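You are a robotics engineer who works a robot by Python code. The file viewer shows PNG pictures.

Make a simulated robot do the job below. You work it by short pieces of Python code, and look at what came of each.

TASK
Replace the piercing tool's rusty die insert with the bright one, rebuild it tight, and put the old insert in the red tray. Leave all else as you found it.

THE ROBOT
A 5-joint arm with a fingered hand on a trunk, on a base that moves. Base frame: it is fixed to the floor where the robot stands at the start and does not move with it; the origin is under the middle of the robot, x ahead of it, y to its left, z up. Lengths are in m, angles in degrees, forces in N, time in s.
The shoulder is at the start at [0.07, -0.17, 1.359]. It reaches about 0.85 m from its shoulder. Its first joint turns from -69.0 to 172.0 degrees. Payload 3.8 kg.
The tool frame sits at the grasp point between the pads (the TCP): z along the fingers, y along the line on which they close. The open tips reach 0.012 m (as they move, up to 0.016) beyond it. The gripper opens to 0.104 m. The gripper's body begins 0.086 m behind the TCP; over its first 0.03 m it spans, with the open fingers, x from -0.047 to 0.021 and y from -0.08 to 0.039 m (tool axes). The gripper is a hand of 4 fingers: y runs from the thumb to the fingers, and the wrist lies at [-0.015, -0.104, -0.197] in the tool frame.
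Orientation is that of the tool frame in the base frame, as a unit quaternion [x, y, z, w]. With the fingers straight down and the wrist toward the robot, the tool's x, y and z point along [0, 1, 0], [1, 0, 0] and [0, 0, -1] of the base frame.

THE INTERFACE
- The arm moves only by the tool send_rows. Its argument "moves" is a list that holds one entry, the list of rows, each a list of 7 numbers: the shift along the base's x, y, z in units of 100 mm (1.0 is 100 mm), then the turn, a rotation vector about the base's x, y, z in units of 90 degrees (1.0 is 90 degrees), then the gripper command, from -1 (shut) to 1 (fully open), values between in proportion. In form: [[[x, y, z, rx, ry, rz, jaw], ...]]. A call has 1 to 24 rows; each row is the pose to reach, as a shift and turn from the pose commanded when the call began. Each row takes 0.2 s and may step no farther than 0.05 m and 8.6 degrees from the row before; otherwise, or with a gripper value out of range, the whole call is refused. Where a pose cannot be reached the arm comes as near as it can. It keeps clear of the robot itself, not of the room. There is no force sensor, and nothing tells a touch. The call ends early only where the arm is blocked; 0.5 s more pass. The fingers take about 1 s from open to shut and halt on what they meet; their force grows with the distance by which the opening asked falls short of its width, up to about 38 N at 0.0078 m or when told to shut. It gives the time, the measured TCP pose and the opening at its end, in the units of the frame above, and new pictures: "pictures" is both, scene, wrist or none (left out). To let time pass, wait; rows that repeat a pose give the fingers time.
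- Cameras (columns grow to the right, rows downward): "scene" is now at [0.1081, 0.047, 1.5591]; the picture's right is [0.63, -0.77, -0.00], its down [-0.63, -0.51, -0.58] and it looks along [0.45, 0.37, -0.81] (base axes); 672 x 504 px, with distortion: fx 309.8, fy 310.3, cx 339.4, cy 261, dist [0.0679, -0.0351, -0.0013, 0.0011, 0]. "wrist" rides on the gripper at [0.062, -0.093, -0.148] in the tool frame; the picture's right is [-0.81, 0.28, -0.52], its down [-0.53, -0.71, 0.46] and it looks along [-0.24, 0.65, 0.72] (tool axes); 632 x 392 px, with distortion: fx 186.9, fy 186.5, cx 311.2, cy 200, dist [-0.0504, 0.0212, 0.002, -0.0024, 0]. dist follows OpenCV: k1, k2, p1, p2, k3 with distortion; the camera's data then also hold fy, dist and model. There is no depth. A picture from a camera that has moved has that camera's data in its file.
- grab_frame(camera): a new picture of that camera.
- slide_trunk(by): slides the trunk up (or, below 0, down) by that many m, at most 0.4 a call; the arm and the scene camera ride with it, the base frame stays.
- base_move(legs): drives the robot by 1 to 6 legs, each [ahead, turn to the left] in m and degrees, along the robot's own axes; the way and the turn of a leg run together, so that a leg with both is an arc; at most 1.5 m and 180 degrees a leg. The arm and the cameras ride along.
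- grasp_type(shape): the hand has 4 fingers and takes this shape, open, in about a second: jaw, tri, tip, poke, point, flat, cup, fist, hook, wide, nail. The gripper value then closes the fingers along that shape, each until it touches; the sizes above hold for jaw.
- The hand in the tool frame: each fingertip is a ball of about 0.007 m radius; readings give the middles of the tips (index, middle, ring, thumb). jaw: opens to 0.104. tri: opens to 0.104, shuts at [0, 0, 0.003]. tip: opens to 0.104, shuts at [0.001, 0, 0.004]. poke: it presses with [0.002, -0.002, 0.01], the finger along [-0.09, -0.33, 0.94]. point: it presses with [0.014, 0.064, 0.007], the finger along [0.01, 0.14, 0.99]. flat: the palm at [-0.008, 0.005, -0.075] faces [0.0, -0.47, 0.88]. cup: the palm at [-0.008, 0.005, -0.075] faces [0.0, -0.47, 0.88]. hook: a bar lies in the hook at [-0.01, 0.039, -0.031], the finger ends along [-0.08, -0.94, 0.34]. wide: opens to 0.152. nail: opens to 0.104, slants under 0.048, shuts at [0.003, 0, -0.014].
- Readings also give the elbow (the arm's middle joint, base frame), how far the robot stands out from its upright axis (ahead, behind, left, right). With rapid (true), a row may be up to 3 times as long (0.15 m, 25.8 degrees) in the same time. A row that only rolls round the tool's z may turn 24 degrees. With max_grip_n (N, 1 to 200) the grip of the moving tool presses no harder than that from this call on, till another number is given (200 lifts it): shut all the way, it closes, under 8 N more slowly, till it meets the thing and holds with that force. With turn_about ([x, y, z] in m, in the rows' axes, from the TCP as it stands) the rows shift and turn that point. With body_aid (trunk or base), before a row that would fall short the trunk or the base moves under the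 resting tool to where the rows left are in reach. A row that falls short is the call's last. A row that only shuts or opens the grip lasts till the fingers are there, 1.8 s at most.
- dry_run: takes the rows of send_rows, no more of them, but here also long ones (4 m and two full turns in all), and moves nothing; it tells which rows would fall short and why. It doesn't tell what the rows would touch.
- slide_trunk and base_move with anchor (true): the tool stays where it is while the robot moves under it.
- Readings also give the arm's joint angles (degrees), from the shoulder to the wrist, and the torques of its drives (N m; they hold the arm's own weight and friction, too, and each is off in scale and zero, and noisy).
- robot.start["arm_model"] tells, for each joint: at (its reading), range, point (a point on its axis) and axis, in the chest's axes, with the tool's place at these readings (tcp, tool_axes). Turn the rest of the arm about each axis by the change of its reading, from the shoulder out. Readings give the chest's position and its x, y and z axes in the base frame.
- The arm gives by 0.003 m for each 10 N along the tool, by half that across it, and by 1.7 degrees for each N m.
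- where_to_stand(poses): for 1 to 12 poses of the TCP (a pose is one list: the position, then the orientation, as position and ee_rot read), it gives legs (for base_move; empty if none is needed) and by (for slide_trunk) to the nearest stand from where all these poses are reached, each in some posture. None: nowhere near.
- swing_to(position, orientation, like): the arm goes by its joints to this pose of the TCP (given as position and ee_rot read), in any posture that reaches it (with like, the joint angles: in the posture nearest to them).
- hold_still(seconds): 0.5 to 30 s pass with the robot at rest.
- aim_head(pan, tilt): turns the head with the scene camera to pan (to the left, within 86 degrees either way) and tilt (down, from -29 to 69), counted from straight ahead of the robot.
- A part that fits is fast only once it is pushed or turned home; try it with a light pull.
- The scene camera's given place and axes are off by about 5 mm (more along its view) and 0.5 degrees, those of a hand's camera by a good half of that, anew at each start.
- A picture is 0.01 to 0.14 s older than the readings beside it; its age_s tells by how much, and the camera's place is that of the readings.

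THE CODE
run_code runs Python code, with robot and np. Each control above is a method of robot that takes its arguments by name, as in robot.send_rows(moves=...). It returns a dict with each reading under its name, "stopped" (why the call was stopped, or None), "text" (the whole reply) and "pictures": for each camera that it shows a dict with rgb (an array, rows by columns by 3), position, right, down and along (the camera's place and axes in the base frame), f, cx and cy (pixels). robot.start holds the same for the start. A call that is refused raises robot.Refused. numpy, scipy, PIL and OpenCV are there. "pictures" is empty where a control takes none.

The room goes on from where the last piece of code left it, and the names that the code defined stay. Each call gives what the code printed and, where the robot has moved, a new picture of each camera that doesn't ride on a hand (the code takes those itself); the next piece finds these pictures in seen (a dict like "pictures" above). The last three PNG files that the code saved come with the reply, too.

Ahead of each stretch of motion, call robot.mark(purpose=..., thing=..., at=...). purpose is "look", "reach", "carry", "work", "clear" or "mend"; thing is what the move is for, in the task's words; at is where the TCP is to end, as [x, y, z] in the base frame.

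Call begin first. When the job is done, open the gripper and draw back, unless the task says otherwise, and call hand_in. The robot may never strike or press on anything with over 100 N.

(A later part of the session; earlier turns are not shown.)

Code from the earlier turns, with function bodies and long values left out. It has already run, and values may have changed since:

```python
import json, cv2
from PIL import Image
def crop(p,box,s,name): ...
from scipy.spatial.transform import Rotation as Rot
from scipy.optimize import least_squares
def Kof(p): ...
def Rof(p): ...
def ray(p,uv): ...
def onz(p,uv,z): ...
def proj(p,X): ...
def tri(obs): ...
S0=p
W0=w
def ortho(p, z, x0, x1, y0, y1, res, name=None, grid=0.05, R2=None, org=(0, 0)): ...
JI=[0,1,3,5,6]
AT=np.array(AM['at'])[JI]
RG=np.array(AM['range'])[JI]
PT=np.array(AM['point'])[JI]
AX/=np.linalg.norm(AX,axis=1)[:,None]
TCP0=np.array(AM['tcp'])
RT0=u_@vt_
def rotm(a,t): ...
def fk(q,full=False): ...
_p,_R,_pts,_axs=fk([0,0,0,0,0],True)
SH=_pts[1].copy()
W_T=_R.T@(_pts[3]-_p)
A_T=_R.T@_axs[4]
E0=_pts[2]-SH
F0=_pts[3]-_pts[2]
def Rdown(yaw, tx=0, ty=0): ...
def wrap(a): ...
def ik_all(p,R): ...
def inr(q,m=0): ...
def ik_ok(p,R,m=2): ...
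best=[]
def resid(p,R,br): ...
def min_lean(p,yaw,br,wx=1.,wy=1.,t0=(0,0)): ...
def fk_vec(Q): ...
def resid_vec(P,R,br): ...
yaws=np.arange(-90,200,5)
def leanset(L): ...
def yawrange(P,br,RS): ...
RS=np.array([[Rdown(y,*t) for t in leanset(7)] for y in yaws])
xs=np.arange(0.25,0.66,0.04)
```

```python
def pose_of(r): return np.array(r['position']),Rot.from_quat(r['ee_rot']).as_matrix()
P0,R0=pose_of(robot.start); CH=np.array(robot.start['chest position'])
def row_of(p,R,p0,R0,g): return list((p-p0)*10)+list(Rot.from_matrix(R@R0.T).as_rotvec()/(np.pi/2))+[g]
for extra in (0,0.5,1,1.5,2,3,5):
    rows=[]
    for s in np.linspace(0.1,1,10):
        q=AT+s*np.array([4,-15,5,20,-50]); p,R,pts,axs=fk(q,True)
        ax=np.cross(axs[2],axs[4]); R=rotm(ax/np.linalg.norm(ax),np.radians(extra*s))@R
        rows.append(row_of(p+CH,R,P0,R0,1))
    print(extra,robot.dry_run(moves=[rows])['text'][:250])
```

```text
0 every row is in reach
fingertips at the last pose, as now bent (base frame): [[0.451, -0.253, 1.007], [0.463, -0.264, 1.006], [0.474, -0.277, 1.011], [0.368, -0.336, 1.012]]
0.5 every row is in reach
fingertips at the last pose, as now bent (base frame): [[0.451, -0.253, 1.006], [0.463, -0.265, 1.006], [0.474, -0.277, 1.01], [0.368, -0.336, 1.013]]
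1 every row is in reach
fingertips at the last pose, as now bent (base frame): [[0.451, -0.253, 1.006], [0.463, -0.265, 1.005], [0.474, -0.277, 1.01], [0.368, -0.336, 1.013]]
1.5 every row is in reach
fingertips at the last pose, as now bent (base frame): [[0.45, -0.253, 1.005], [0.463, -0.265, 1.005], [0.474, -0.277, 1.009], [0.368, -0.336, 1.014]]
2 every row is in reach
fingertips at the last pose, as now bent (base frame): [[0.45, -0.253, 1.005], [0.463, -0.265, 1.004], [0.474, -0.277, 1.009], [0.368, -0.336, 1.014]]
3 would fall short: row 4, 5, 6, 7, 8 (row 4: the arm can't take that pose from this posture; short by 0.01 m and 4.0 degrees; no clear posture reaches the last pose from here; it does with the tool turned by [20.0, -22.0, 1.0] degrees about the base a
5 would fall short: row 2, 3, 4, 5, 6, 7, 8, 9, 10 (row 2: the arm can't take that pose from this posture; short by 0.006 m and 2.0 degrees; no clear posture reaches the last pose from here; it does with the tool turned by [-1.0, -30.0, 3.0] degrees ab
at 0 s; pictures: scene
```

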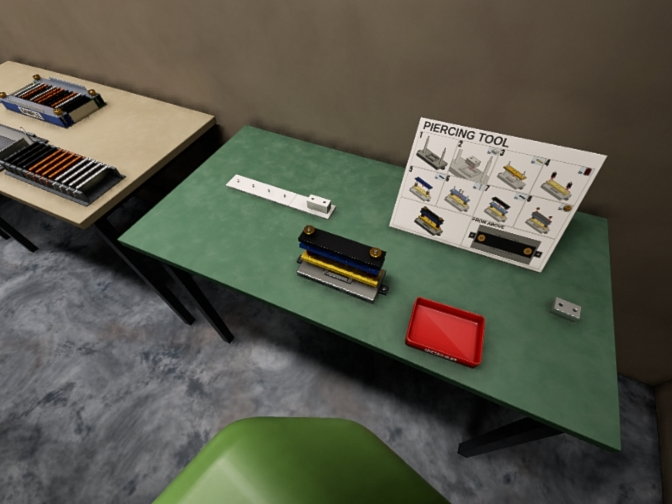

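```python
import pickle
ST={'r':robot.start,'p':P0.copy(),'R':R0.copy(),'g':1.0}
PICS=[]
def keep(pic,tag,r=None):
    r=r or ST['r']; d=dict(pic); d['tag']=tag; d['tcp']=pose_of(r); d['chest']=(np.array(r['chest position']),np.array(r['chest axes']).T); d['head']=r['head pan, tilt']; d['q']=r['joint angles']; d['tips']=r['fingertips']; d['cam']='scene' if pic['f']>250 else 'wrist'
    PICS.append(d); d['i']=len(PICS)-1; return d
S0=keep(S0,'start');W0=keep(W0,'start')
def snap(cam,tag=''): return keep(robot.grab_frame(camera=cam)['pictures'][cam],tag)
def chest():
    r=ST['r']; u,s,vt=np.linalg.svd(np.array(r['chest axes']).T); return np.array(r['chest position']),u@vt
def gq(p,R,br=0,ch=None):
    c,C=ch or chest(); return resid_vec(C.T@(np.array(p)-c),C.T@R,br)
def project(p,R,w=(1,1,1),br=0,ch=None):
    """smallest turn (weights = freedom about tool x,y,z) that makes the pose reachable"""
    t=np.zeros(3);w=np.array(w,float)**2
    f=lambda t: gq(p,R@Rot.from_rotvec(np.radians(t)).as_matrix(),br,ch)[0]
    for it in range(40):
        g=f(t);J=np.array([(f(t+e*.01)-g)/.01 for e in np.eye(3)])
        if not np.isfinite(J).all(): raise ValueError('out of reach %s'%p)
        st=w*J*(J@t-g)/(J@(w*J)+1e-12)-t
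        m=np.abs(st).max()
        t=t+st*min(1,10/max(m,1e-9))
        if m<0.005: break
    Rn=R@Rot.from_rotvec(np.radians(t)).as_matrix()
    g,q=gq(p,Rn,br,ch)
    if abs(g)>0.05: raise ValueError('no solution %s'%p)
    return Rn,q,t
def level(p,yaw0=0,ch=None,base=None):
    """same lean as base (default none), yaw chosen so that the pose is reachable"""
    base=Rdown(yaw0) if base is None else base
    from scipy.optimize import brentq
    Rz=lambda a: Rot.from_euler('z',a,degrees=True).as_matrix()@base
    f=lambda a: gq(p,Rz(a),0,ch)[0]
    for d in range(0,120,3):
        for a,b in ((d,d+3),(-d-3,-d)):
            if f(a)*f(b)<=0: return Rz(brentq(f,a,b))
    raise ValueError('no level pose %s'%p)
def yaw_of(R): return np.degrees(np.arctan2(R[1,1],R[0,1]))
def lean_of(R): return np.degrees(Rot.from_matrix(Rdown(yaw_of(R)).T@R).as_rotvec())[:2]
def show(r=None):
    r=r or ST['r'];p,R=pose_of(r)
    print('t %.1f'%r['time'],'p',p,'yaw %.2f'%yaw_of(R),'lean',lean_of(R).round(2),'err',((p-ST['p'])*1000).round(1),'open',r['opening'],'q',np.array(r['joint angles'])[JI],'tq',np.array(r['joint torques'])[JI],'chest',r['chest position'],'hd %.2f'%np.degrees(np.arctan2(r['chest axes'][0][1],r['chest axes'][0][0])),'stopped',r['stopped'])
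def upd(r,reset=False):
    ST['r']=r
    if reset: ST['p'],ST['R']=pose_of(r)
    for k,v in r.get('pictures',{}).items(): ST[k]=keep(v,'auto',r)
    show(r); return r
def send(path,dry=False,**kw):
    """path: list of (p,R,g)"""
    for i in range(0,len(path),24):
        seg=path[i:i+24]
        rows=[[float(v) for v in row_of(np.array(p),R,ST['p'],ST['R'],g)] for p,R,g in seg]
        if dry: print(robot.dry_run(moves=[rows])['text'].split('\n')[0]); continue
        r=robot.send_rows(moves=[rows],**kw)
        ST['p'],ST['R'],ST['g']=np.array(seg[-1][0],float),seg[-1][1],seg[-1][2]
        upd(r)
        if r['stopped'] or 'short' in r['text']: print(r['text']); raise RuntimeError('stopped')
    return ST['r']
def gval(w): return float(np.clip(2*w/0.104-1,-1,1))
o=ortho(S0,0.875,0.68,0.78,-0.21,-0.09,0.0002,None,0.02); o2=ortho(W0,0.875,0.68,0.78,-0.21,-0.09,0.0002,None,0.02)
Image.fromarray(np.hstack([o,o2])).save('a.png')
for z in (1.06,):
    for x in (0.68,0.70,0.72): print(x,z,project([x,-0.15,z],Rdown(5),(0.3,1,0.01))[1:])
ch=(np.array([0,0,1.269]),np.eye(3))
for z in (0.96,0.87): print(z,project([0.73,-0.15,z],Rdown(10),(0.01,1,0.01),ch=ch)[1:])
```

```text
0.68 1.06 (array([ 42.6532,  -0.7976,  80.065 , -85.6529,  -5.5866]), array([ 0.0236, -2.7681,  0.0002]))
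0.7 1.06 (array([ 45.9919,  -0.7637,  73.3863, -82.309 ,  -5.5756]), array([ 0.0239, -2.8176,  0.0002]))
0.72 1.06 (array([ 49.6501,  -0.732 ,  65.9841, -78.5611,  -5.5649]), array([ 0.0242, -2.868 ,  0.0002]))
0.96 (array([ 50.9182,  -0.9544,  61.2454, -74.6919, -11.6227]), array([ 0.0001, -6.4478,  0.0004]))
0.87 (array([ 47.6625,  -0.8969,  49.3553, -59.5372, -11.7209]), array([ 0.0001, -6.506 ,  0.0004]))
at 0 s; pictures: a.png
```

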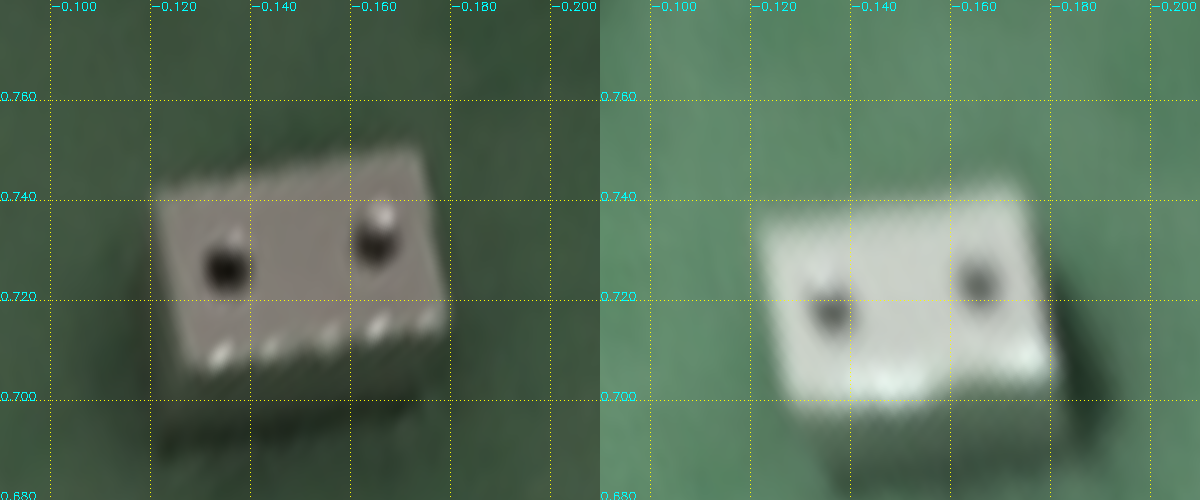

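```python
def q7(q): return [float(v) for v in (q[0],q[1],0,q[2],0,q[3],q[4])]
p=np.array([0.715,-0.15,1.035]); R,q,t=project(p,Rdown(10),(0.01,1,0.01)); print(q,t)
robot.mark(purpose='reach',thing='bright die insert',at=[0.724,-0.15,0.87])
r=robot.swing_to(position=p.tolist(),orientation=Rot.from_matrix(R).as_quat().tolist(),like=q7(q)); print(r['text'])
ST['p'],ST['R']=p,R; upd(r)
W1=snap('wrist'); S1=snap('scene')
r=robot.slide_trunk(by=-0.08); print(r['text']); ST['p']=ST['p']+[0,0,-0.08]; upd(r)
W2=snap('wrist'); S2=snap('scene')
crop(W1,(0,0,632,392),2,'a.png');crop(W2,(0,0,632,392),2,'b.png')
```

```text
[ 46.9598  -1.0503  66.0699 -75.5771 -11.5887] [ 0.0001 -6.2986  0.0004]
time: 5.5
position: [0.716, -0.1514, 1.0363]
ee_rot: [0.642, 0.765, -0.036, 0.042]
opening: 0.1038
shape: jaw
fingertips: [[0.0064, 0.0572, 0.003], [-0.0103, 0.0587, 0.0042], [-0.0288, 0.0599, 0.0003], [-0.0008, -0.059, 0.0022]]
joint angles: [47.1, -1.0, 0.0, 65.8, 0.0, -75.5, -11.7]
joint torques: [17.04, 0.58, -0.42, 6.02, -0.12, 0.86, 0.06]
elbow: [0.3398, -0.1658, 1.149]
trunk travel left (down, up): [-0.812, 0.128]
robot x, y, heading: [0.0017, -0.0, 0.2]
stands out: [0.793, 0.272, 0.309, 0.309]
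chest position: [0.0001, -0.001, 1.359]
chest axes: [[1.0, 0.0, 0.0], [0.0, 1.0, 0.0002], [0.0, -0.0002, 1.0]]
head pan, tilt: [39.3, 54.3]
t 5.5 p [ 0.716  -0.1514  1.0363] yaw 9.99 lean [ 0.07 -6.34] err [ 1.  -1.4  1.3] open 0.1038 q [ 47.1  -1.   65.8 -75.5 -11.7] tq [17.04  0.58  6.02  0.86  0.06] chest [0.0001, -0.001, 1.359] hd 0.00 stopped None
time: 7.0
position: [0.7142, -0.1509, 0.9551]
ee_rot: [0.642, 0.765, -0.036, 0.042]
opening: 0.1038
shape: jaw
fingertips: [[0.0064, 0.0572, 0.003], [-0.0103, 0.0587, 0.0042], [-0.0288, 0.0599, 0.0003], [-0.0008, -0.059, 0.0022]]
joint angles: [47.0, -1.0, 0.0, 66.2, 0.0, -75.7, -11.6]
joint torques: [15.88, 0.91, -1.52, 5.91, -0.06, 0.83, 0.06]
elbow: [0.3404, -0.1667, 1.0701]
trunk travel left (down, up): [-0.732, 0.208]
robot x, y, heading: [0.0017, -0.0, 0.2]
stands out: [0.792, 0.272, 0.309, 0.309]
chest position: [-0.0007, 0.0003, 1.2798]
chest axes: [[1.0, 0.0, 0.0002], [0.0, 1.0, 0.0], [-0.0002, 0.0, 1.0]]
head pan, tilt: [39.3, 54.3]
t 7.0 p [ 0.7142 -0.1509  0.9551] yaw 9.99 lean [ 0.07 -6.34] err [-0.8 -0.9  0.1] open 0.1038 q [ 47.   -1.   66.2 -75.7 -11.6] tq [15.88  0.91  5.91  0.83  0.06] chest [-0.0007, 0.0003, 1.2798] hd 0.00 stopped None
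at 7 s; pictures: scene, a.png, b.png
```

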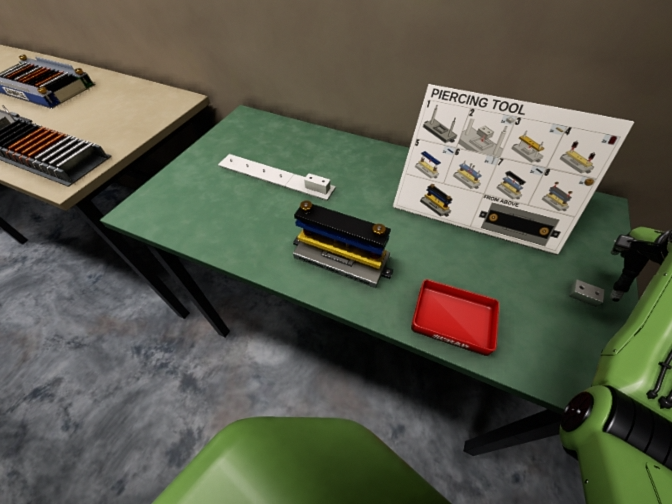

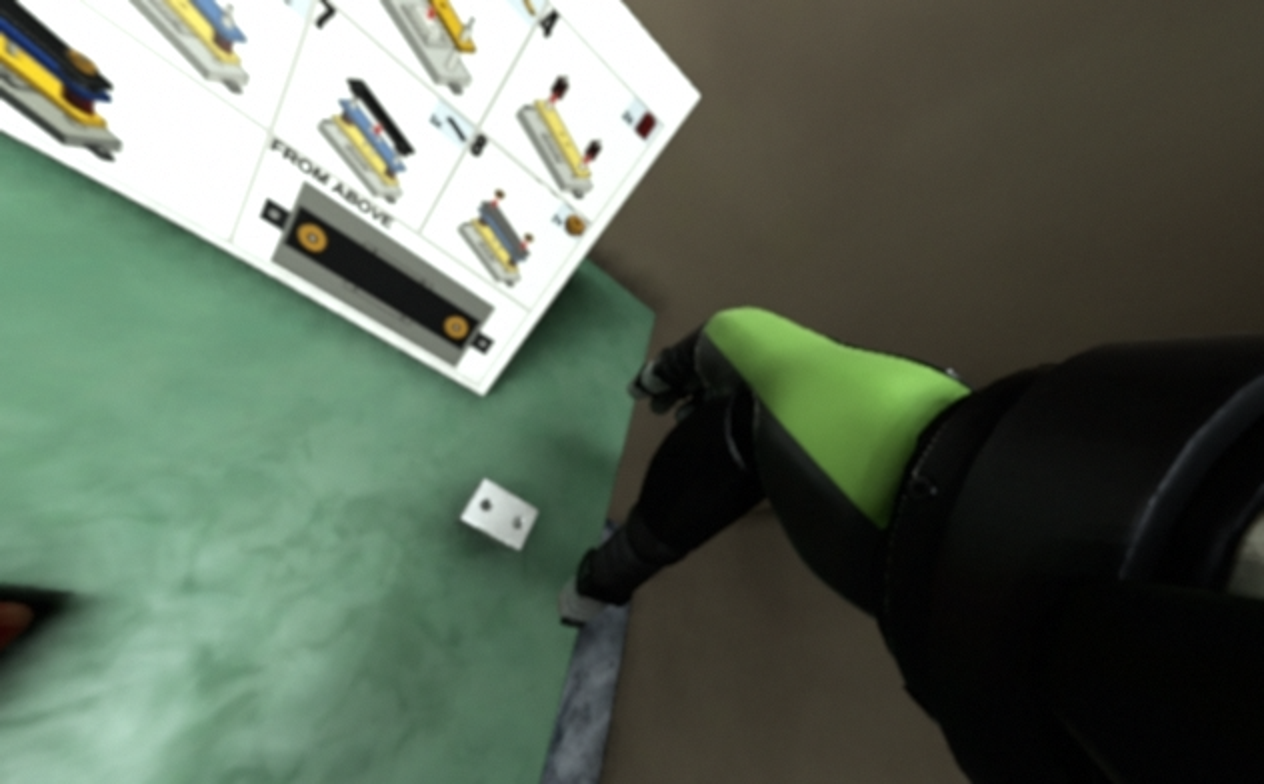

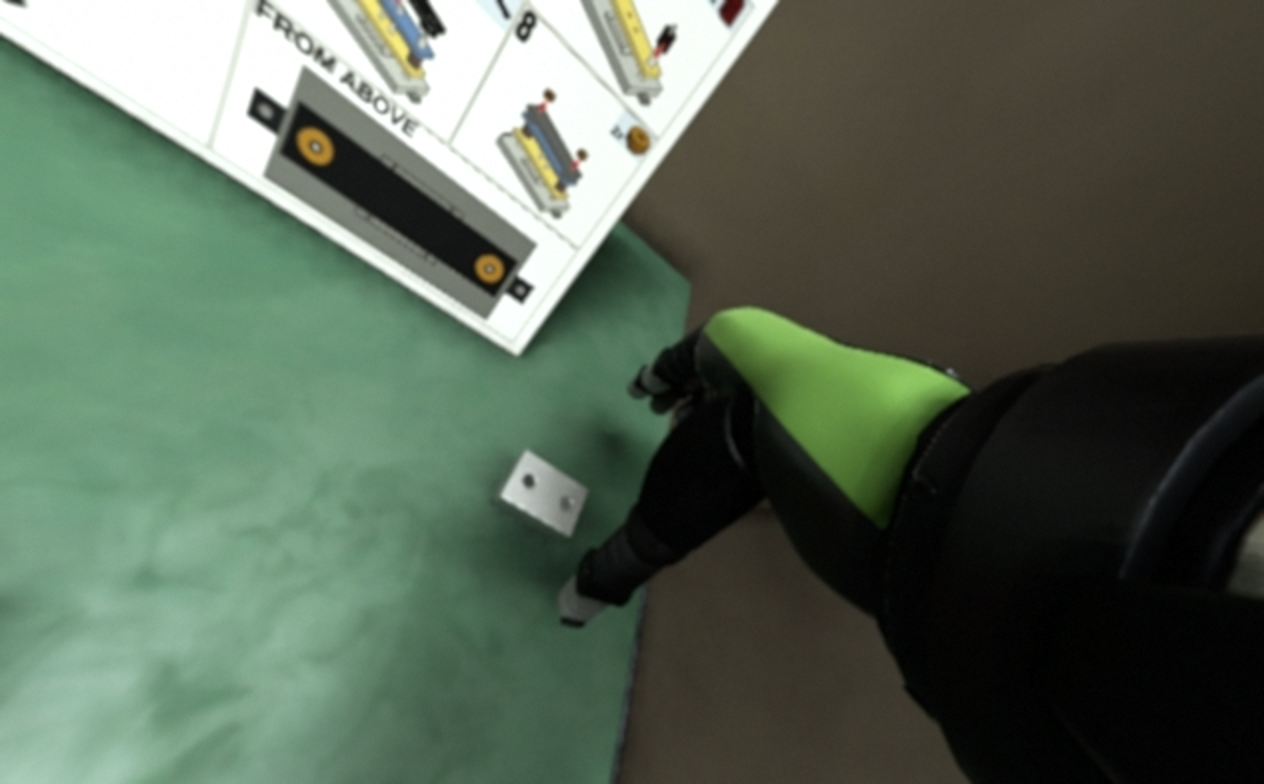

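```python
def zoom(p,c,h=30,s=10,pts=None,gamma=1.0):
    c=np.round(c).astype(int); hx,hy=(h,h) if np.isscalar(h) else h
    x0,y0=c[0]-hx,c[1]-hy
    M=np.array([[s,0,-x0*s],[0,s,-y0*s]],float)
    im=cv2.warpAffine(p['rgb'],M,(2*hx*s,2*hy*s),flags=cv2.INTER_CUBIC)
    if gamma!=1: im=(255*(im/255.)**gamma).astype('u1')
    im=im.copy()
    for x in range(x0,x0+2*hx):
        if x%10==0: im[::6,(x-x0)*s]=(255,255,0); cv2.putText(im,str(x),((x-x0)*s+2,10),0,0.38,(0,255,255))
    for y in range(y0,y0+2*hy):
        if y%10==0: im[(y-y0)*s,::6]=(255,255,0); cv2.putText(im,str(y),(0,(y-y0)*s-2),0,0.38,(0,255,255))
    if pts is not None:
        for u in np.atleast_2d(pts): cv2.circle(im,(int(round((u[0]-x0)*s)),int(round((u[1]-y0)*s))),2,(255,0,255),-1)
    return im
def sheet(ims,name,cols=3):
    H=max(i.shape[0] for i in ims);W=max(i.shape[1] for i in ims);rows=-(-len(ims)//cols)
    o=np.zeros((rows*(H+4),min(cols,len(ims))*(W+4),3),'u1')
    for k,i in enumerate(ims): o[(k//cols)*(H+4):(k//cols)*(H+4)+i.shape[0],(k%cols)*(W+4):(k%cols)*(W+4)+i.shape[1]]=i
    Image.fromarray(o).save(name)
X=[0.724,-0.15,0.873]
sheet([zoom(p,proj(p,X)[0],28,8) for p in (W0,W1,W2,S0,S1,S2)],'a.png')
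X=[0.808,-0.07,0.856]
sheet([zoom(p,proj(p,X)[0],20,10) for p in (W0,W1,W2,S0,S1,S2)],'b.png')
```

```text
at 7 s; pictures: a.png, b.png
```

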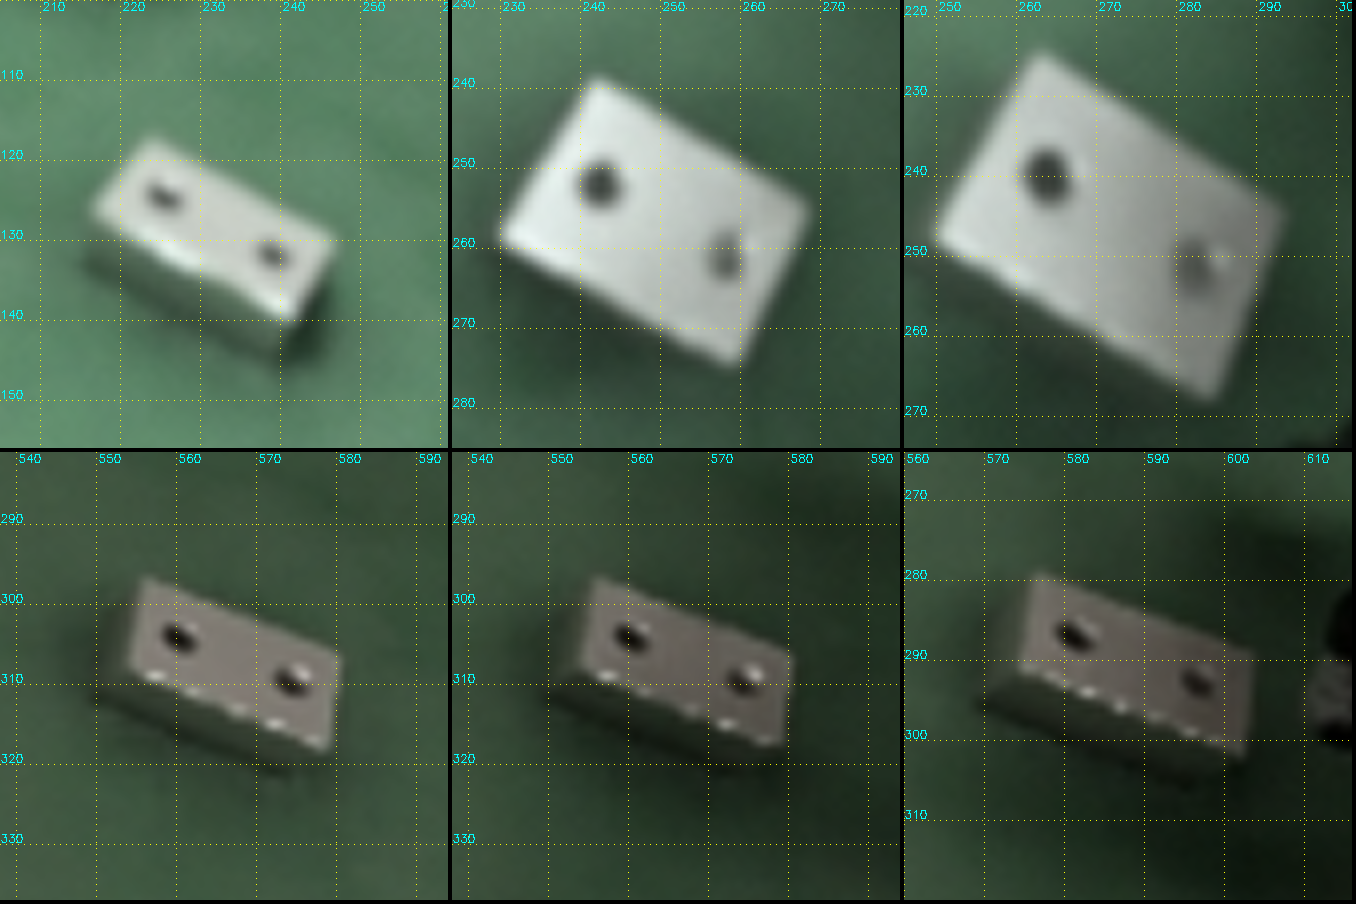

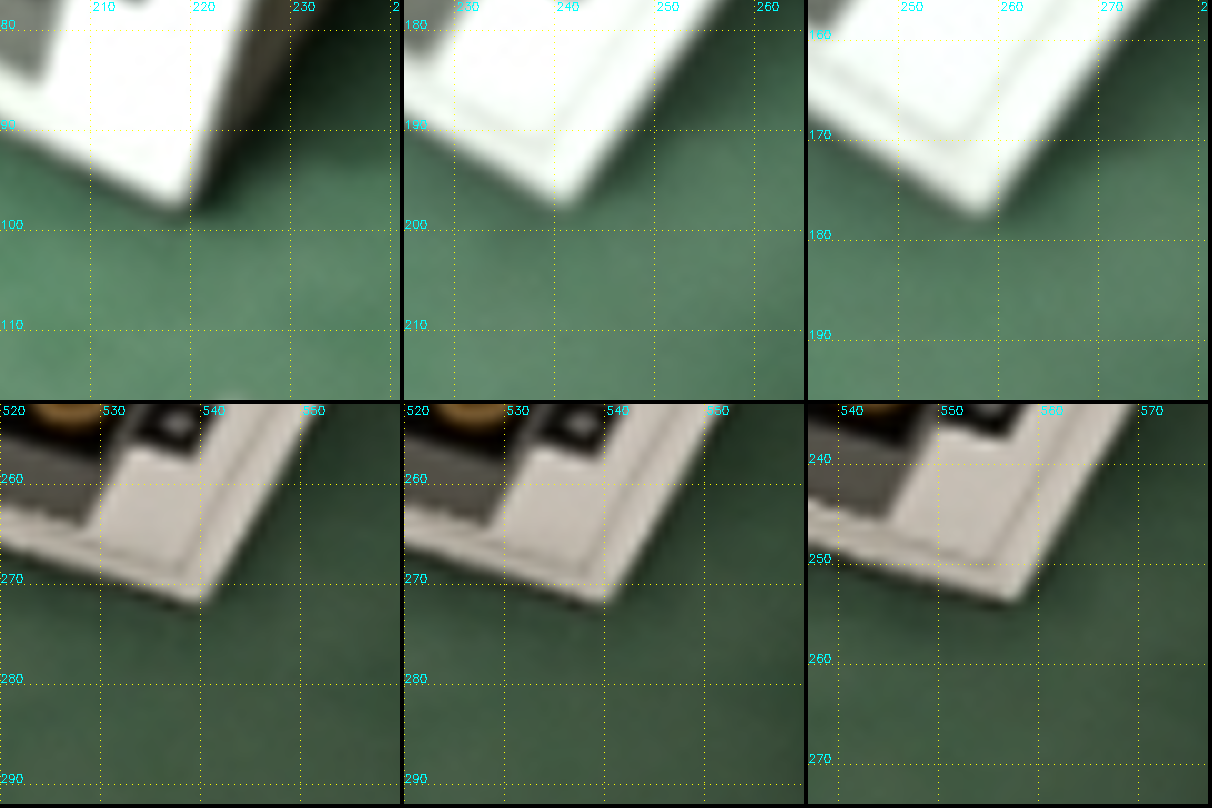

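```python
OBS={}  # name -> {pic index: uv}
def add(name,**kw):
    for k,v in kw.items(): OBS.setdefault(name,{})[globals()[k]['i']]=np.array(v,float)
add('i1',W0=(223.7,117),W1=(241.7,238),W2=(263,223.8),S0=(555.8,296.6),S2=(576.2,278.8))
add('i2',W0=(247.5,129.8),W1=(269,254.5),W2=(294,244.3),S0=(581,306.3),S2=(603.7,289))
add('i3',W0=(241.5,140.5),W1=(260,275.5),W2=(285,268.8),S0=(579.3,318.8),S2=(602.8,302.3))
add('i4',W0=(216.2,126.3),W1=(229.6,258.6),W2=(249.4,248.2),S0=(553.8,308.3),S2=(574.2,291.3))
add('ih',W0=(225.4,124.6),W1=(242.4,252),W2=(263.8,240),S0=(560.6,304.1),S2=(581.7,286.9))
add('card',W0=(219.8,98.5),W1=(241.2,198.4),W2=(258.3,178.2),S0=(540.6,272.3),S2=(558,254))
CAL={'scene':np.zeros(6),'wrist':np.zeros(6)}
def corr(p,c=None,e=None):
    c=CAL[p['cam']] if c is None else c
    d=dict(p);Rc=Rof(p); pos=np.array(p['position'])+Rc.T@c[:3]; Rc=Rot.from_rotvec(c[3:]).as_matrix()@Rc
    if e is not None:
        pos=pos+e[:3]; Rc=Rc@Rot.from_rotvec(e[3:]).as_matrix()
    d['position']=pos;d['right'],d['down'],d['along']=Rc; return d
def bundle(names=None,sig=0.4,verbose=True):
    names=names or [n for n in OBS if len(OBS[n])>1]
    ids=sorted({i for n in names for i in OBS[n]})
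    X0=np.array([tri([(PICS[i],u) for i,u in OBS[n].items()])[0] for n in names])
    per={i:([k for k,n in enumerate(names) if i in OBS[n]],np.array([OBS[n][i] for n in names if i in OBS[n]])) for i in ids}
    def f(x):
        cs={'scene':x[:6],'wrist':x[6:12]};E=x[12:12+6*len(ids)].reshape(-1,6);X=x[12+6*len(ids):].reshape(-1,3)
        r=[x[:3]/[.003,.003,.005],x[3:6]/np.radians(.4),x[6:9]/[.002,.002,.003],x[9:12]/np.radians(.25),(E/([.0007]*3+[np.radians(.06)]*3)).ravel()]
        for j,i in enumerate(ids):
            k,u=per[i]; r.append(((proj(corr(PICS[i],cs[PICS[i]['cam']],E[j]),X[k])-u)/sig).ravel())
        return np.concatenate(r)
    s=least_squares(f,np.r_[np.zeros(12+6*len(ids)),X0.ravel()],x_scale=0.001)
    x=s.x;CAL['scene']=x[:6];CAL['wrist']=x[6:12]
    X=dict(zip(names,x[12+6*len(ids):].reshape(-1,3)))
    sd=np.sqrt(np.diag(np.linalg.inv(s.jac.T@s.jac)))
    if verbose:
        for k,o in (('scene',0),('wrist',6)): print(k,(CAL[k][:3]*1000).round(1),np.degrees(CAL[k][3:]).round(2),'sd',(sd[o:o+3]*1000).round(1),np.degrees(sd[o+3:o+6]).round(2))
        print('rms',np.sqrt(np.mean(s.fun[12+6*len(ids):]**2))*sig)
        for n,e in zip(names,sd[12+6*len(ids):].reshape(-1,3)): print(n,X[n],(e*1000).round(1))
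    return X
X=bundle()
c=(X['i1']+X['i2']+X['i3']+X['i4'])/4; a=X['i1']-X['i2']+X['i4']-X['i3'];b=X['i1']+X['i2']-X['i3']-X['i4']
print(c,np.linalg.norm(a)/2,np.linalg.norm(b)/2,np.degrees(np.arctan2(a[1],a[0]))-90,np.degrees(np.arctan2(b[1],b[0])))
# bottom edge of the insert in S2 / W0
for z in (0.848,0.852,0.856,0.86): print(z,proj(corr(S2),[*X['i4'][:2],z]),proj(corr(W0),[*X['i4'][:2],z]),proj(corr(W0),[*X['i3'][:2],z]))
p,R=W2['tcp']; tp=np.array(W2['tips'])@R.T+p
sheet([zoom(W2,(310,250),(60,80),6,proj(corr(W2),tp),0.6)],'a.png')
```

```text
scene [-0.9  0.6  0.4] [ 0.21  0.19 -0.1 ] sd [2.7 2.7 4.1] [0.24 0.22 0.28]
wrist [0.1 0.2 0.1] [-0.06  0.    0.17] sd [1.9 1.9 2.9] [0.22 0.22 0.18]
rms 0.1860351582035737
i1 [ 0.7381 -0.119   0.8708] [3.2 2.4 3.4]
i2 [ 0.7472 -0.1725  0.871 ] [3.2 2.5 3.3]
i3 [ 0.7111 -0.1799  0.8699] [3.  2.5 3.2]
i4 [ 0.7012 -0.1255  0.8713] [3.  2.3 3.3]
ih [ 0.7211 -0.1339  0.8721] [3.1 2.4 3.3]
card [ 0.8025 -0.0694  0.8538] [3.7 2.4 3.8]
[ 0.7244 -0.1492  0.8707] 0.05474241039563892 0.03712849418336995 9.988186879034018 10.845419177673577
0.848 [[567.9521 296.5558]] [[214.2541 134.2952]] [[239.2437 146.7856]]
0.852 [[569.0232 295.6814]] [[214.5253 132.9692]] [[239.6773 145.6017]]
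0.856 [[570.1045 294.7987]] [[214.8007 131.624 ]] [[240.117  144.4016]]
0.86 [[571.196  293.9077]] [[215.0803 130.2595]] [[240.5632 143.1848]]
at 7 s; pictures: a.png
```

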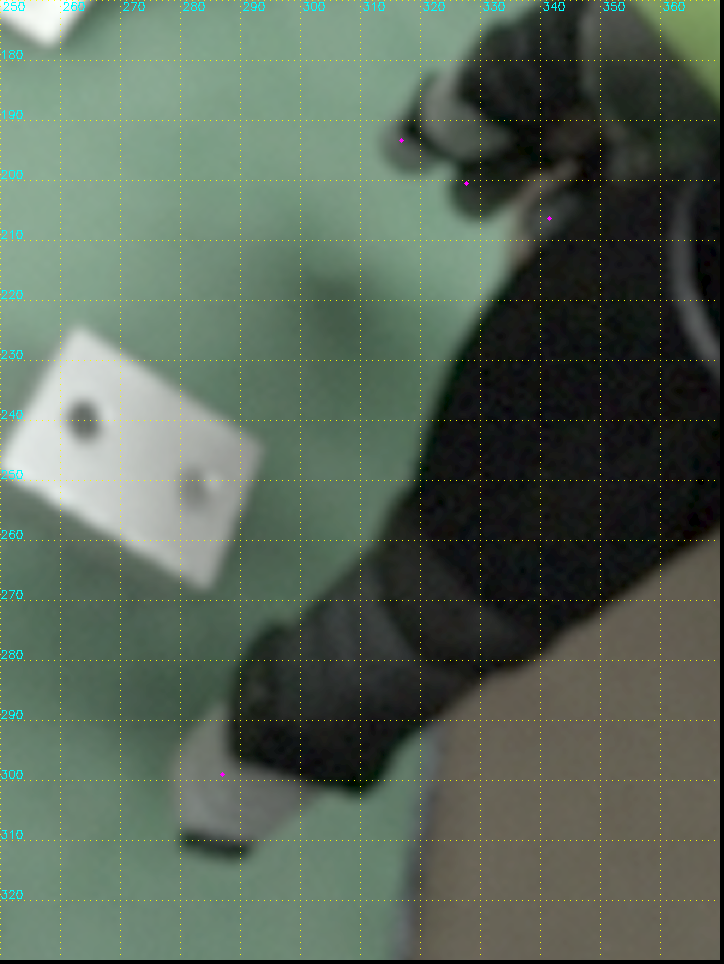

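```python
from scipy.spatial.transform import Slerp
def ease(n):
    s=np.arange(1,n+1)/n; return 0.5*(s+ (0.5-0.5*np.cos(np.pi*s)))
def line(p1,R1,g1=None,n=None,start=None,w=(1,1,1),step=0.03,astep=6,ease_=True):
    p0,R0_,g0=start or (ST['p'],ST['R'],ST['g']); g1=g0 if g1 is None else g1; p1=np.array(p1,float)
    ang=np.degrees(Rot.from_matrix(R1@R0_.T).magnitude())
    n=n or max(1,int(np.ceil(max(np.linalg.norm(p1-p0)/step,ang/astep))))
    sl=Slerp([0,1],Rot.from_matrix([R0_,R1])); out=[]
    for s in (ease(n) if ease_ else np.arange(1,n+1)/n):
        s=min(s,1.0); p=p0+(p1-p0)*s; R,q,t=project(p,sl(s).as_matrix(),w)
        assert inr(q,0.5),('limit',p,q)
        out.append((p,R,g0+(g1-g0)*s))
    return out
r=upd(robot.grasp_type(shape='tri')); print(r['fingertips'])
pg=np.array([0.7244,-0.1480,0.868]); Rg,q,t=project(pg,Rdown(10.2),(0.01,1,0.01)); print(q,t)
a=line(pg+[0,0,0.035],Rg,gval(0.062),n=4); b=line(pg,Rg,start=a[-1],n=3)
send(a+b); print(ST['r']['fingertips'])
W3=snap('wrist'); S3=snap('scene')
sheet([zoom(W3,(310,240),(70,70),5,None,0.7),zoom(S3,(595,280),(50,50),7,None,0.7)],'a.png')
```

```text
t 7.9 p [ 0.7154 -0.1501  0.9559] yaw 9.99 lean [ 0.07 -6.34] err [ 0.4 -0.1  0.9] open 0.1023 q [ 46.9  -1.   66.1 -75.6 -11.6] tq [16.29  0.57  6.02  0.71  0.09] chest [-0.0004, 0.0001, 1.2799] hd 0.00 stopped None
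[[0.0073, 0.0579, 0.0025], [-0.0087, 0.0591, 0.0039], [-0.0246, -0.0073, -0.0538], [-0.0008, -0.059, 0.0022]]
[ 46.2586  -1.0427  49.5014 -58.2826 -11.859 ] [ 0.0001 -6.4668  0.0004]
t 9.8 p [ 0.7246 -0.1476  0.8684] yaw 10.08 lean [-0.02 -6.27] err [0.2 0.4 0.4] open 0.0636 q [ 46.3  -1.1  49.6 -58.4 -11.6] tq [15.96  1.42  6.45  0.65  0.04] chest [-0.0005, 0.0001, 1.2799] hd 0.00 stopped None
[[0.0091, 0.0387, 0.004], [-0.0087, 0.0387, 0.0035], [-0.0258, -0.007, -0.0551], [-0.0003, -0.0387, 0.0026]]
at 10 s; pictures: scene, a.png
```

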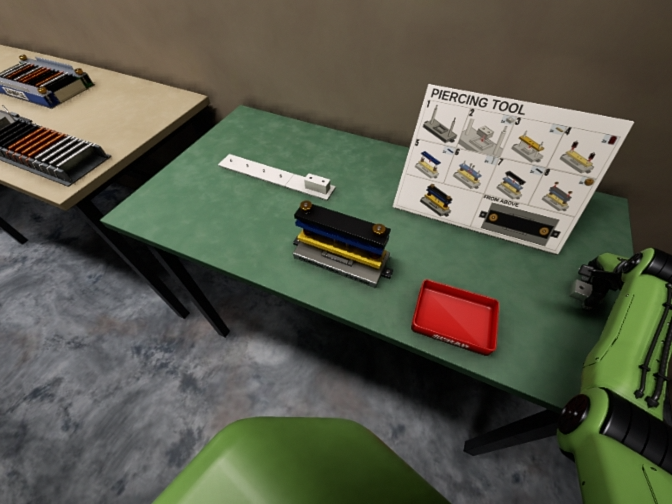

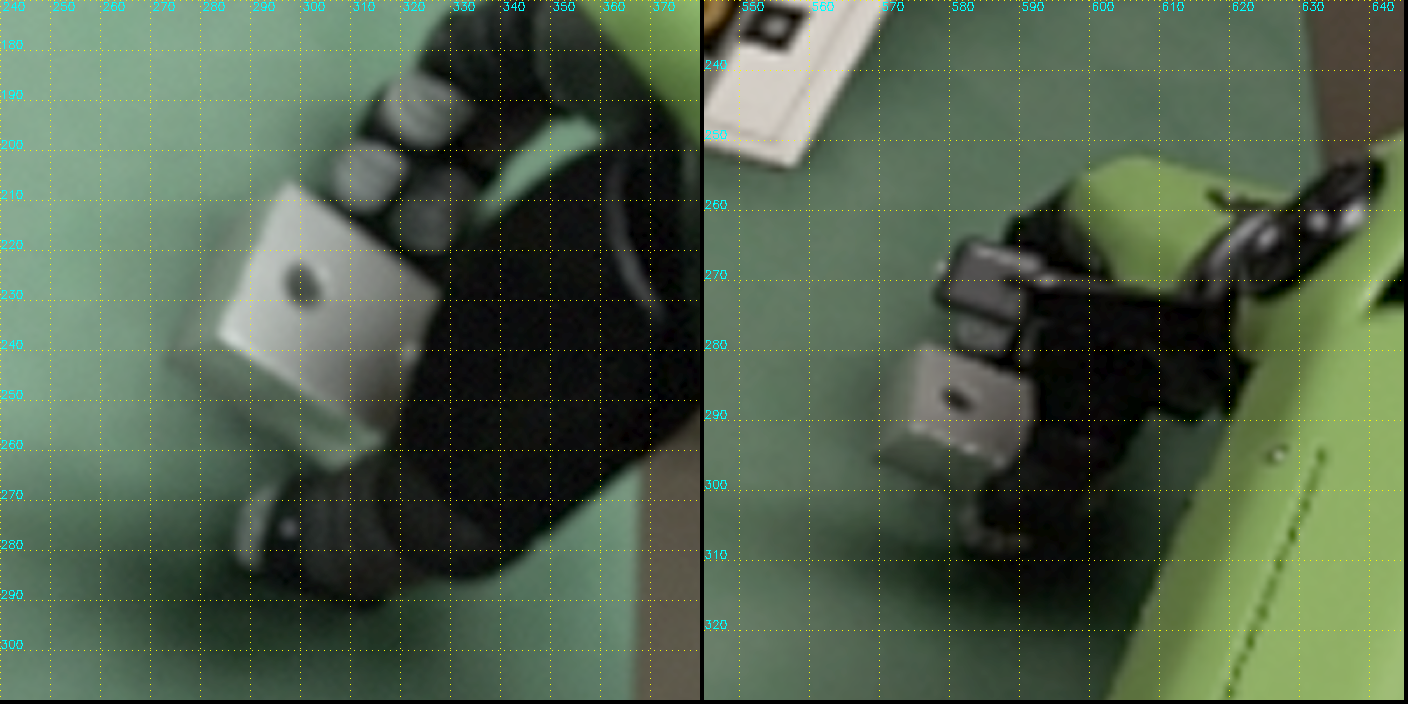

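```python
def tipsw(pic): p,R=pic['tcp']; return np.array(pic['tips'])@R.T+p
pts=[X[k] for k in ('i1','i2','i3','i4','ih')]+[[*X['i4'][:2],0.852],[*X['i1'][:2],0.852]]+list(tipsw(W3))
sheet([zoom(W3,(305,240),(45,50),10,proj(corr(W3),pts),0.7)],'a.png')
```

```text
at 10 s; pictures: a.png
```

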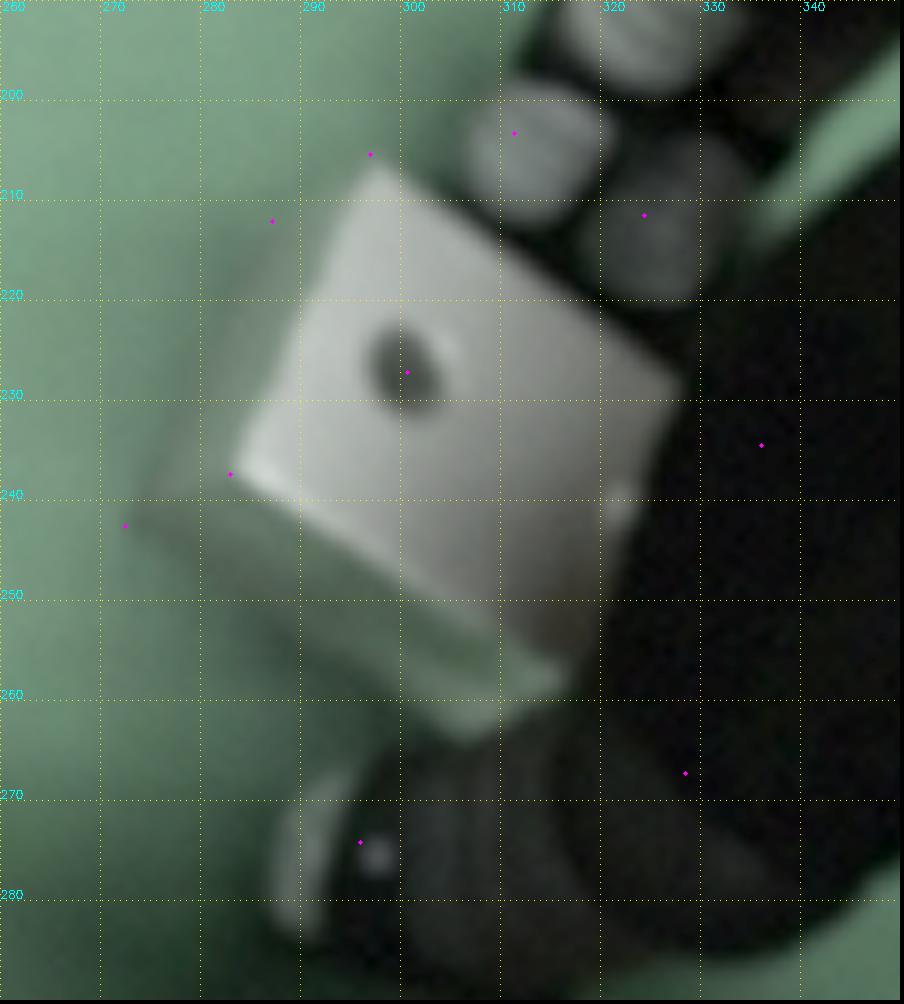

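```python
add('i1',W3=(297.2,205.3)); add('i4',W3=(283,237.3)); add('ih',W3=(300.3,227))
def grip(g,n=None,**kw):
    if n: kw['max_grip_n']=n
    r=send([(ST['p'],ST['R'],g)],**kw); print(r['fingertips']); return r
grip(-1,15)
W4=snap('wrist')
robot.mark(purpose='carry',thing='bright die insert',at=[0.56,0.22,0.87])
a=line(pg+[0,0,0.03],Rg,n=2); b=line([0.52,-0.15,1.04],Rg,start=a[-1],step=0.035)
send(a+b); print(ST['r']['fingertips'])
W5=snap('wrist'); S5=snap('scene')
sheet([zoom(W4,(310,240),(60,60),5,None,0.7),zoom(W5,(310,240),(60,60),5,None,0.7)],'a.png')
crop(W5,(0,0,632,392),2,'b.png')
```

```text
t 11.5 p [ 0.7258 -0.1473  0.8665] yaw 10.08 lean [-0.02 -6.27] err [ 1.4  0.7 -1.5] open 0.0322 q [ 46.3  -1.1  49.5 -58.3 -11.6] tq [16.41  0.48  6.87  0.58  0.09] chest [-0.0002, 0.0002, 1.2799] hd 0.00 stopped None
[[0.0087, 0.0219, 0.004], [-0.0092, 0.0224, 0.0024], [-0.0241, -0.0073, -0.0577], [-0.0003, -0.0251, 0.0026]]
Traceback (most recent call last):
  File "code15", line 9, in <module>
    a=line(pg+[0,0,0.03],Rg,n=2); b=line([0.52,-0.15,1.04],Rg,start=a[-1],step=0.035)
                                    ~~~~^^^^^^^^^^^^^^^^^^^^^^^^^^^^^^^^^^^^^^^^^^^^^
  File "code13", line 12, in line
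    assert inr(q,0.5),('limit',p,q)
           ~~~^^^^^^^
AssertionError: ('limit', array([ 0.52, -0.15,  1.04]), array([  29.2198,   -1.593 ,  123.8868, -115.6259,  -12.1995]))
at 11 s; pictures: scene
```

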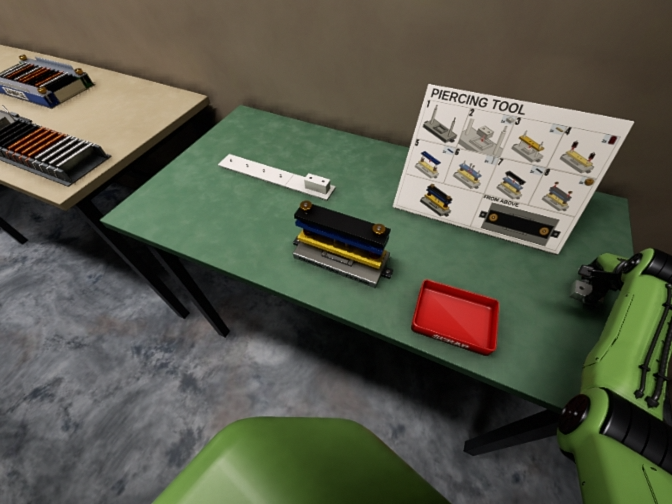

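```python
yaws=np.arange(-170,90,5)
RS=np.array([[Rdown(y,*t) for t in leanset(6)] for y in yaws])
xs=np.arange(0.12,0.42,0.03)
for z in (-0.51,-0.49,-0.47,-0.45):
  print(z,*['%8.2f'%x for x in xs])
  for y in np.arange(-0.30,-0.58,-0.03):
    print('%.2f '%y,*['%3d/%4d'%yawrange([x,y,z],0,RS)[:2] for x in xs])
sheet([zoom(S2,(345,245),(58,48),11,None,0.7)],'a.png')
```

```text
-0.51     0.12     0.15     0.18     0.21     0.24     0.27     0.30     0.33     0.36     0.39
-0.30   -5/   0  -5/   0  25/   5  30/ -10  30/ -20  30/ -30  25/ -35  20/ -35  20/ -35  20/ -35
-0.33   10/-135   5/-130  -5/   0  35/  -5  40/ -25  40/ -35  30/ -40  30/ -45  25/ -45  25/ -45
-0.36   25/-135  20/-130  20/-130  25/  15  65/ -40  60/ -50  45/ -55  35/ -55  30/ -55  30/ -55
-0.39   35/-130  40/-130  40/-125  60/-130 155/-125 140/-125  80/ -85  55/ -75  40/ -70  35/ -65
-0.42   35/-120  45/-120  60/-125  70/-125 100/-125 150/-130 130/-130 105/-130 100/-135  45/ -80
-0.45   30/-110  40/-110  50/-110  65/-115  95/-125 145/-125 135/-130 110/-135 100/-140 100/-145
-0.48   20/-100  30/-100  35/ -95  50/-100  70/-105 140/-120 135/-130 110/-140  95/-145 120/-170
-0.51   10/ -95  20/ -90  25/ -85  35/ -85  40/ -80 100/ -85 120/-120  80/-140  90/-155 110/-170
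-0.54   10/  30  10/ -85  15/ -80  20/ -75  30/ -70  75/ -65  45/ -50  40/-130  90/-170 100/-170
-0.57   10/  25  15/  20  15/  15  20/ -75  25/ -65  65/ -60  30/ -45  -5/   0  80/-170  85/-165
-0.49     0.12     0.15     0.18     0.21     0.24     0.27     0.30     0.33     0.36     0.39
-0.30   -5/   0  -5/   0  -5/   0  40/  -5  45/ -25  35/ -30  25/ -35  20/ -35  25/ -40  20/ -40
-0.33   10/-130  -5/   0  -5/   0  -5/   0  65/ -30  55/ -40  40/ -45  30/ -45  30/ -50  20/ -45
-0.36   25/-130  25/-125  25/-125  20/-120  45/ -50  85/ -60  60/ -60  40/ -60  35/ -60  25/ -55
-0.39   35/-125  45/-125  45/-120  65/-120  90/-120 155/-120 130/-115  70/ -90  45/ -75  35/ -70
-0.42   35/-115  45/-115  55/-120  70/-120  85/-120 110/-120 140/-120 110/-125  85/-125  50/ -90
-0.45   25/-105  30/-100  35/-100  50/-105  75/-115  95/-120 150/-125 125/-130  85/-130  85/-135
-0.48   10/ -95  15/ -90  25/ -90  30/ -85  40/ -85  75/-105 145/-125 125/-130  75/-135  85/-145
-0.51   -5/   0   0/ -85  10/ -80  15/ -75  20/ -70  30/ -65  75/ -55  45/-130  65/-140 100/-170
-0.54   -5/   0  -5/   0  -5/   0  10/ -75  20/  20  20/ -60  60/ -50  20/ -30  65/-155  90/-170
-0.57    0/  35   5/  30  20/  25  20/  20  20/  10  20/ -60  55/ -50  -5/   0  65/-170  80/-170
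-0.47     0.12     0.15     0.18     0.21     0.24     0.27     0.30     0.33     0.36     0.39
-0.30   -5/   0  -5/   0  -5/   0  -5/   0  70/ -25  50/ -35  35/ -40  25/ -40  20/ -40  20/ -40
-0.33   10/-125  -5/   0  -5/   0  -5/   0  35/ -35  90/ -50  55/ -50  35/ -50  25/ -50  25/ -50
-0.36   30/-125  30/-120  30/-115  45/-115  80/-110  95/ -85 100/ -75  50/ -70  35/ -65  30/ -60
-0.39   35/-120  45/-120  50/-115  65/-115  75/-110  95/-110 150/-110 105/-105  50/ -85  40/ -75
-0.42   25/-110  40/-110  45/-110  55/-110  75/-115  80/-110 110/-115 130/-115  70/-115  70/-115
-0.45   10/ -95  20/ -95  25/ -90  30/ -90  55/-100  80/-115  95/-115 135/-115  65/-120  70/-125
-0.48   -5/   0   0/ -85  10/ -80  10/ -75  20/ -70  20/ -65  25/ -55  60/ -40  55/-125  65/-130
-0.51   -5/   0  -5/   0  -5/   0  -5/   0   5/ -65  15/  30  15/ -50  55/ -40  45/-130  65/-140
-0.54   -5/   0  -5/   0  -5/   0   0/  40   5/  35  15/  25  20/  10  50/ -40  35/-140  80/-170
-0.57   -5/   0  -5/   0  10/  35  15/  30  10/  25  15/  15  20/   0  40/ -40  30/-155  70/-170
-0.45     0.12     0.15     0.18     0.21     0.24     0.27     0.30     0.33     0.36     0.39
-0.30   -5/   0  -5/   0  -5/   0  -5/   0  45/ -30  85/ -40  35/ -40  30/ -45  25/ -45  20/ -40
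-0.33    5/-115   0/-110  -5/   0  -5/   0  30/ -50  65/ -55 100/ -55  35/ -55  30/ -55  30/ -55
-0.36   30/-120  30/-115  40/-110  50/-105  75/-105  85/-100 105/ -95  95/ -75  40/ -70  30/ -65
-0.39   35/-115  40/-115  50/-110  55/-105  65/-105  80/-105  95/-105 115/-100  60/-100  40/ -80
-0.42   10/-100  25/-100  35/-100  50/-105  60/-105  70/-105  80/-105 105/-110  60/-110  60/-110
-0.45   -5/   0   0/ -85  15/ -85  15/ -80  20/ -75  50/ -95  70/-105  45/-110  50/-115  55/-115
-0.48   -5/   0  -5/   0  -5/   0  -5/   0   0/ -65   5/ -60   5/ -50  20/-115  40/-120  55/-125
-0.51   -5/   0  -5/   0  -5/   0  -5/   0  -5/   0  -5/   0  -5/   0   5/ -45  20/-120  45/-130
-0.54   -5/   0  -5/   0  -5/   0  -5/   0  -5/   0   5/  35   0/  30  10/  15  15/ -10  45/-140
-0.57   -5/   0  -5/   0   0/  50   0/  40   0/  50  10/  25   5/  15  15/   5  25/ -30  65/-170
at 11 s; pictures: a.png
```

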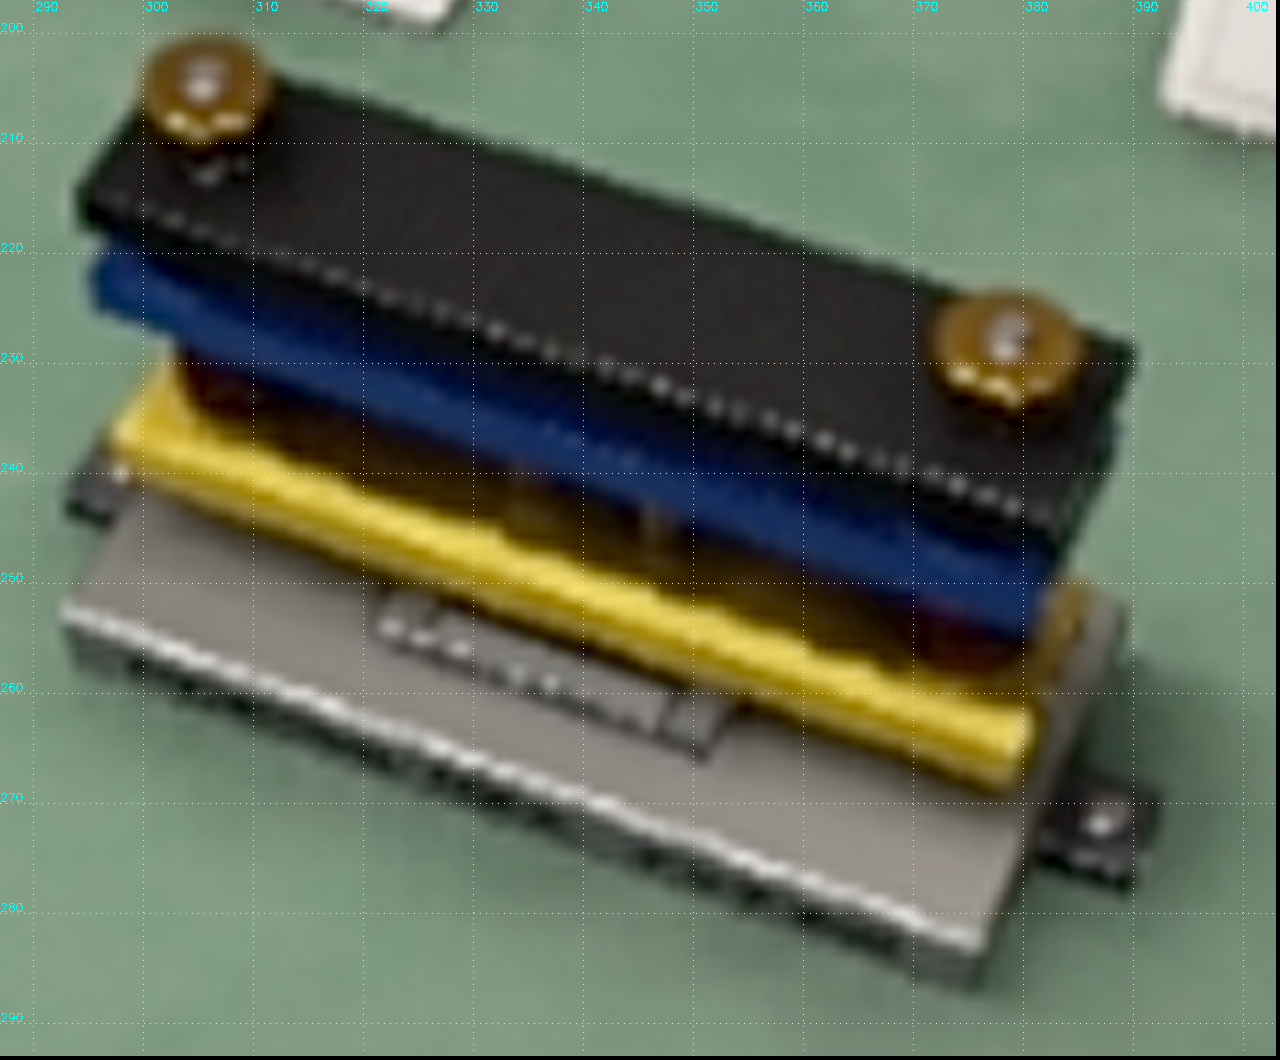

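```python
c=corr(S2)
for z in (0.862,0.866,0.87):
    A=onz(c,(292.5,252.5),z);B=onz(c,(376.5,283),z);C=onz(c,(389,252),z)
    print(z,A,B,C,np.linalg.norm(A-B),np.linalg.norm(B-C),np.degrees(np.arctan2((A-B)[1],(A-B)[0]))-90,np.degrees(np.arctan2((C-B)[1],(C-B)[0])),(A+C)/2)
print(onz(c,(375.5,287),0.852))
for z in (0.94,0.95,0.96,0.97):
    A=onz(c,(305.6,204.3),z);B=onz(c,(378.7,227.8),z); print(z,A,B,(A+B)/2,np.linalg.norm(A-B),np.degrees(np.arctan2((A-B)[1],(A-B)[0]))-90)
for n,uv in dict(c1=(101,221),c2=(241,105),c4=(620,449)).items(): print(n,onz(c if n!='c4' else corr(S0),uv,0.852))
```

```text
0.862 [0.3922 0.4352 0.862 ] [0.4518 0.2217 0.862 ] [0.545  0.2499 0.862 ] 0.22167994371991265 0.09742601685066453 15.594380886681279 16.819534052055726 [0.4686 0.3426 0.862 ]
0.866 [0.3903 0.4327 0.866 ] [0.4495 0.2206 0.866 ] [0.5422 0.2486 0.866 ] 0.22024097039684382 0.09679360312451309 15.594380886681307 16.819534052055722 [0.4662 0.3407 0.866 ]
0.87 [0.3885 0.4302 0.87  ] [0.4473 0.2195 0.87  ] [0.5393 0.2473 0.87  ] 0.21880199707377493 0.09616118939836148 15.594380886681307 16.81953405205575 [0.4639 0.3387 0.87  ]
[0.4469 0.22   0.852 ]
0.94 [0.4824 0.4646 0.94  ] [0.5327 0.2819 0.94  ] [0.5075 0.3733 0.94  ] 0.18950383982646982 15.40133042144079
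0.95 [0.4754 0.4569 0.95  ] [0.5248 0.2776 0.95  ] [0.5001 0.3672 0.95  ] 0.18598288355976508 15.401330421440733
0.96 [0.4684 0.4492 0.96  ] [0.5169 0.2732 0.96  ] [0.4926 0.3612 0.96  ] 0.18246192729306024 15.401330421440733
0.97 [0.4614 0.4414 0.97  ] [0.509  0.2689 0.97  ] [0.4852 0.3552 0.97  ] 0.17894097102635556 15.401330421440775
c1 [0.1503 0.9085 0.852 ]
c2 [0.7741 1.0763 0.852 ]
c4 [ 0.4919 -0.324   0.852 ]
at 11 s; pictures: none, as the robot has not moved
```

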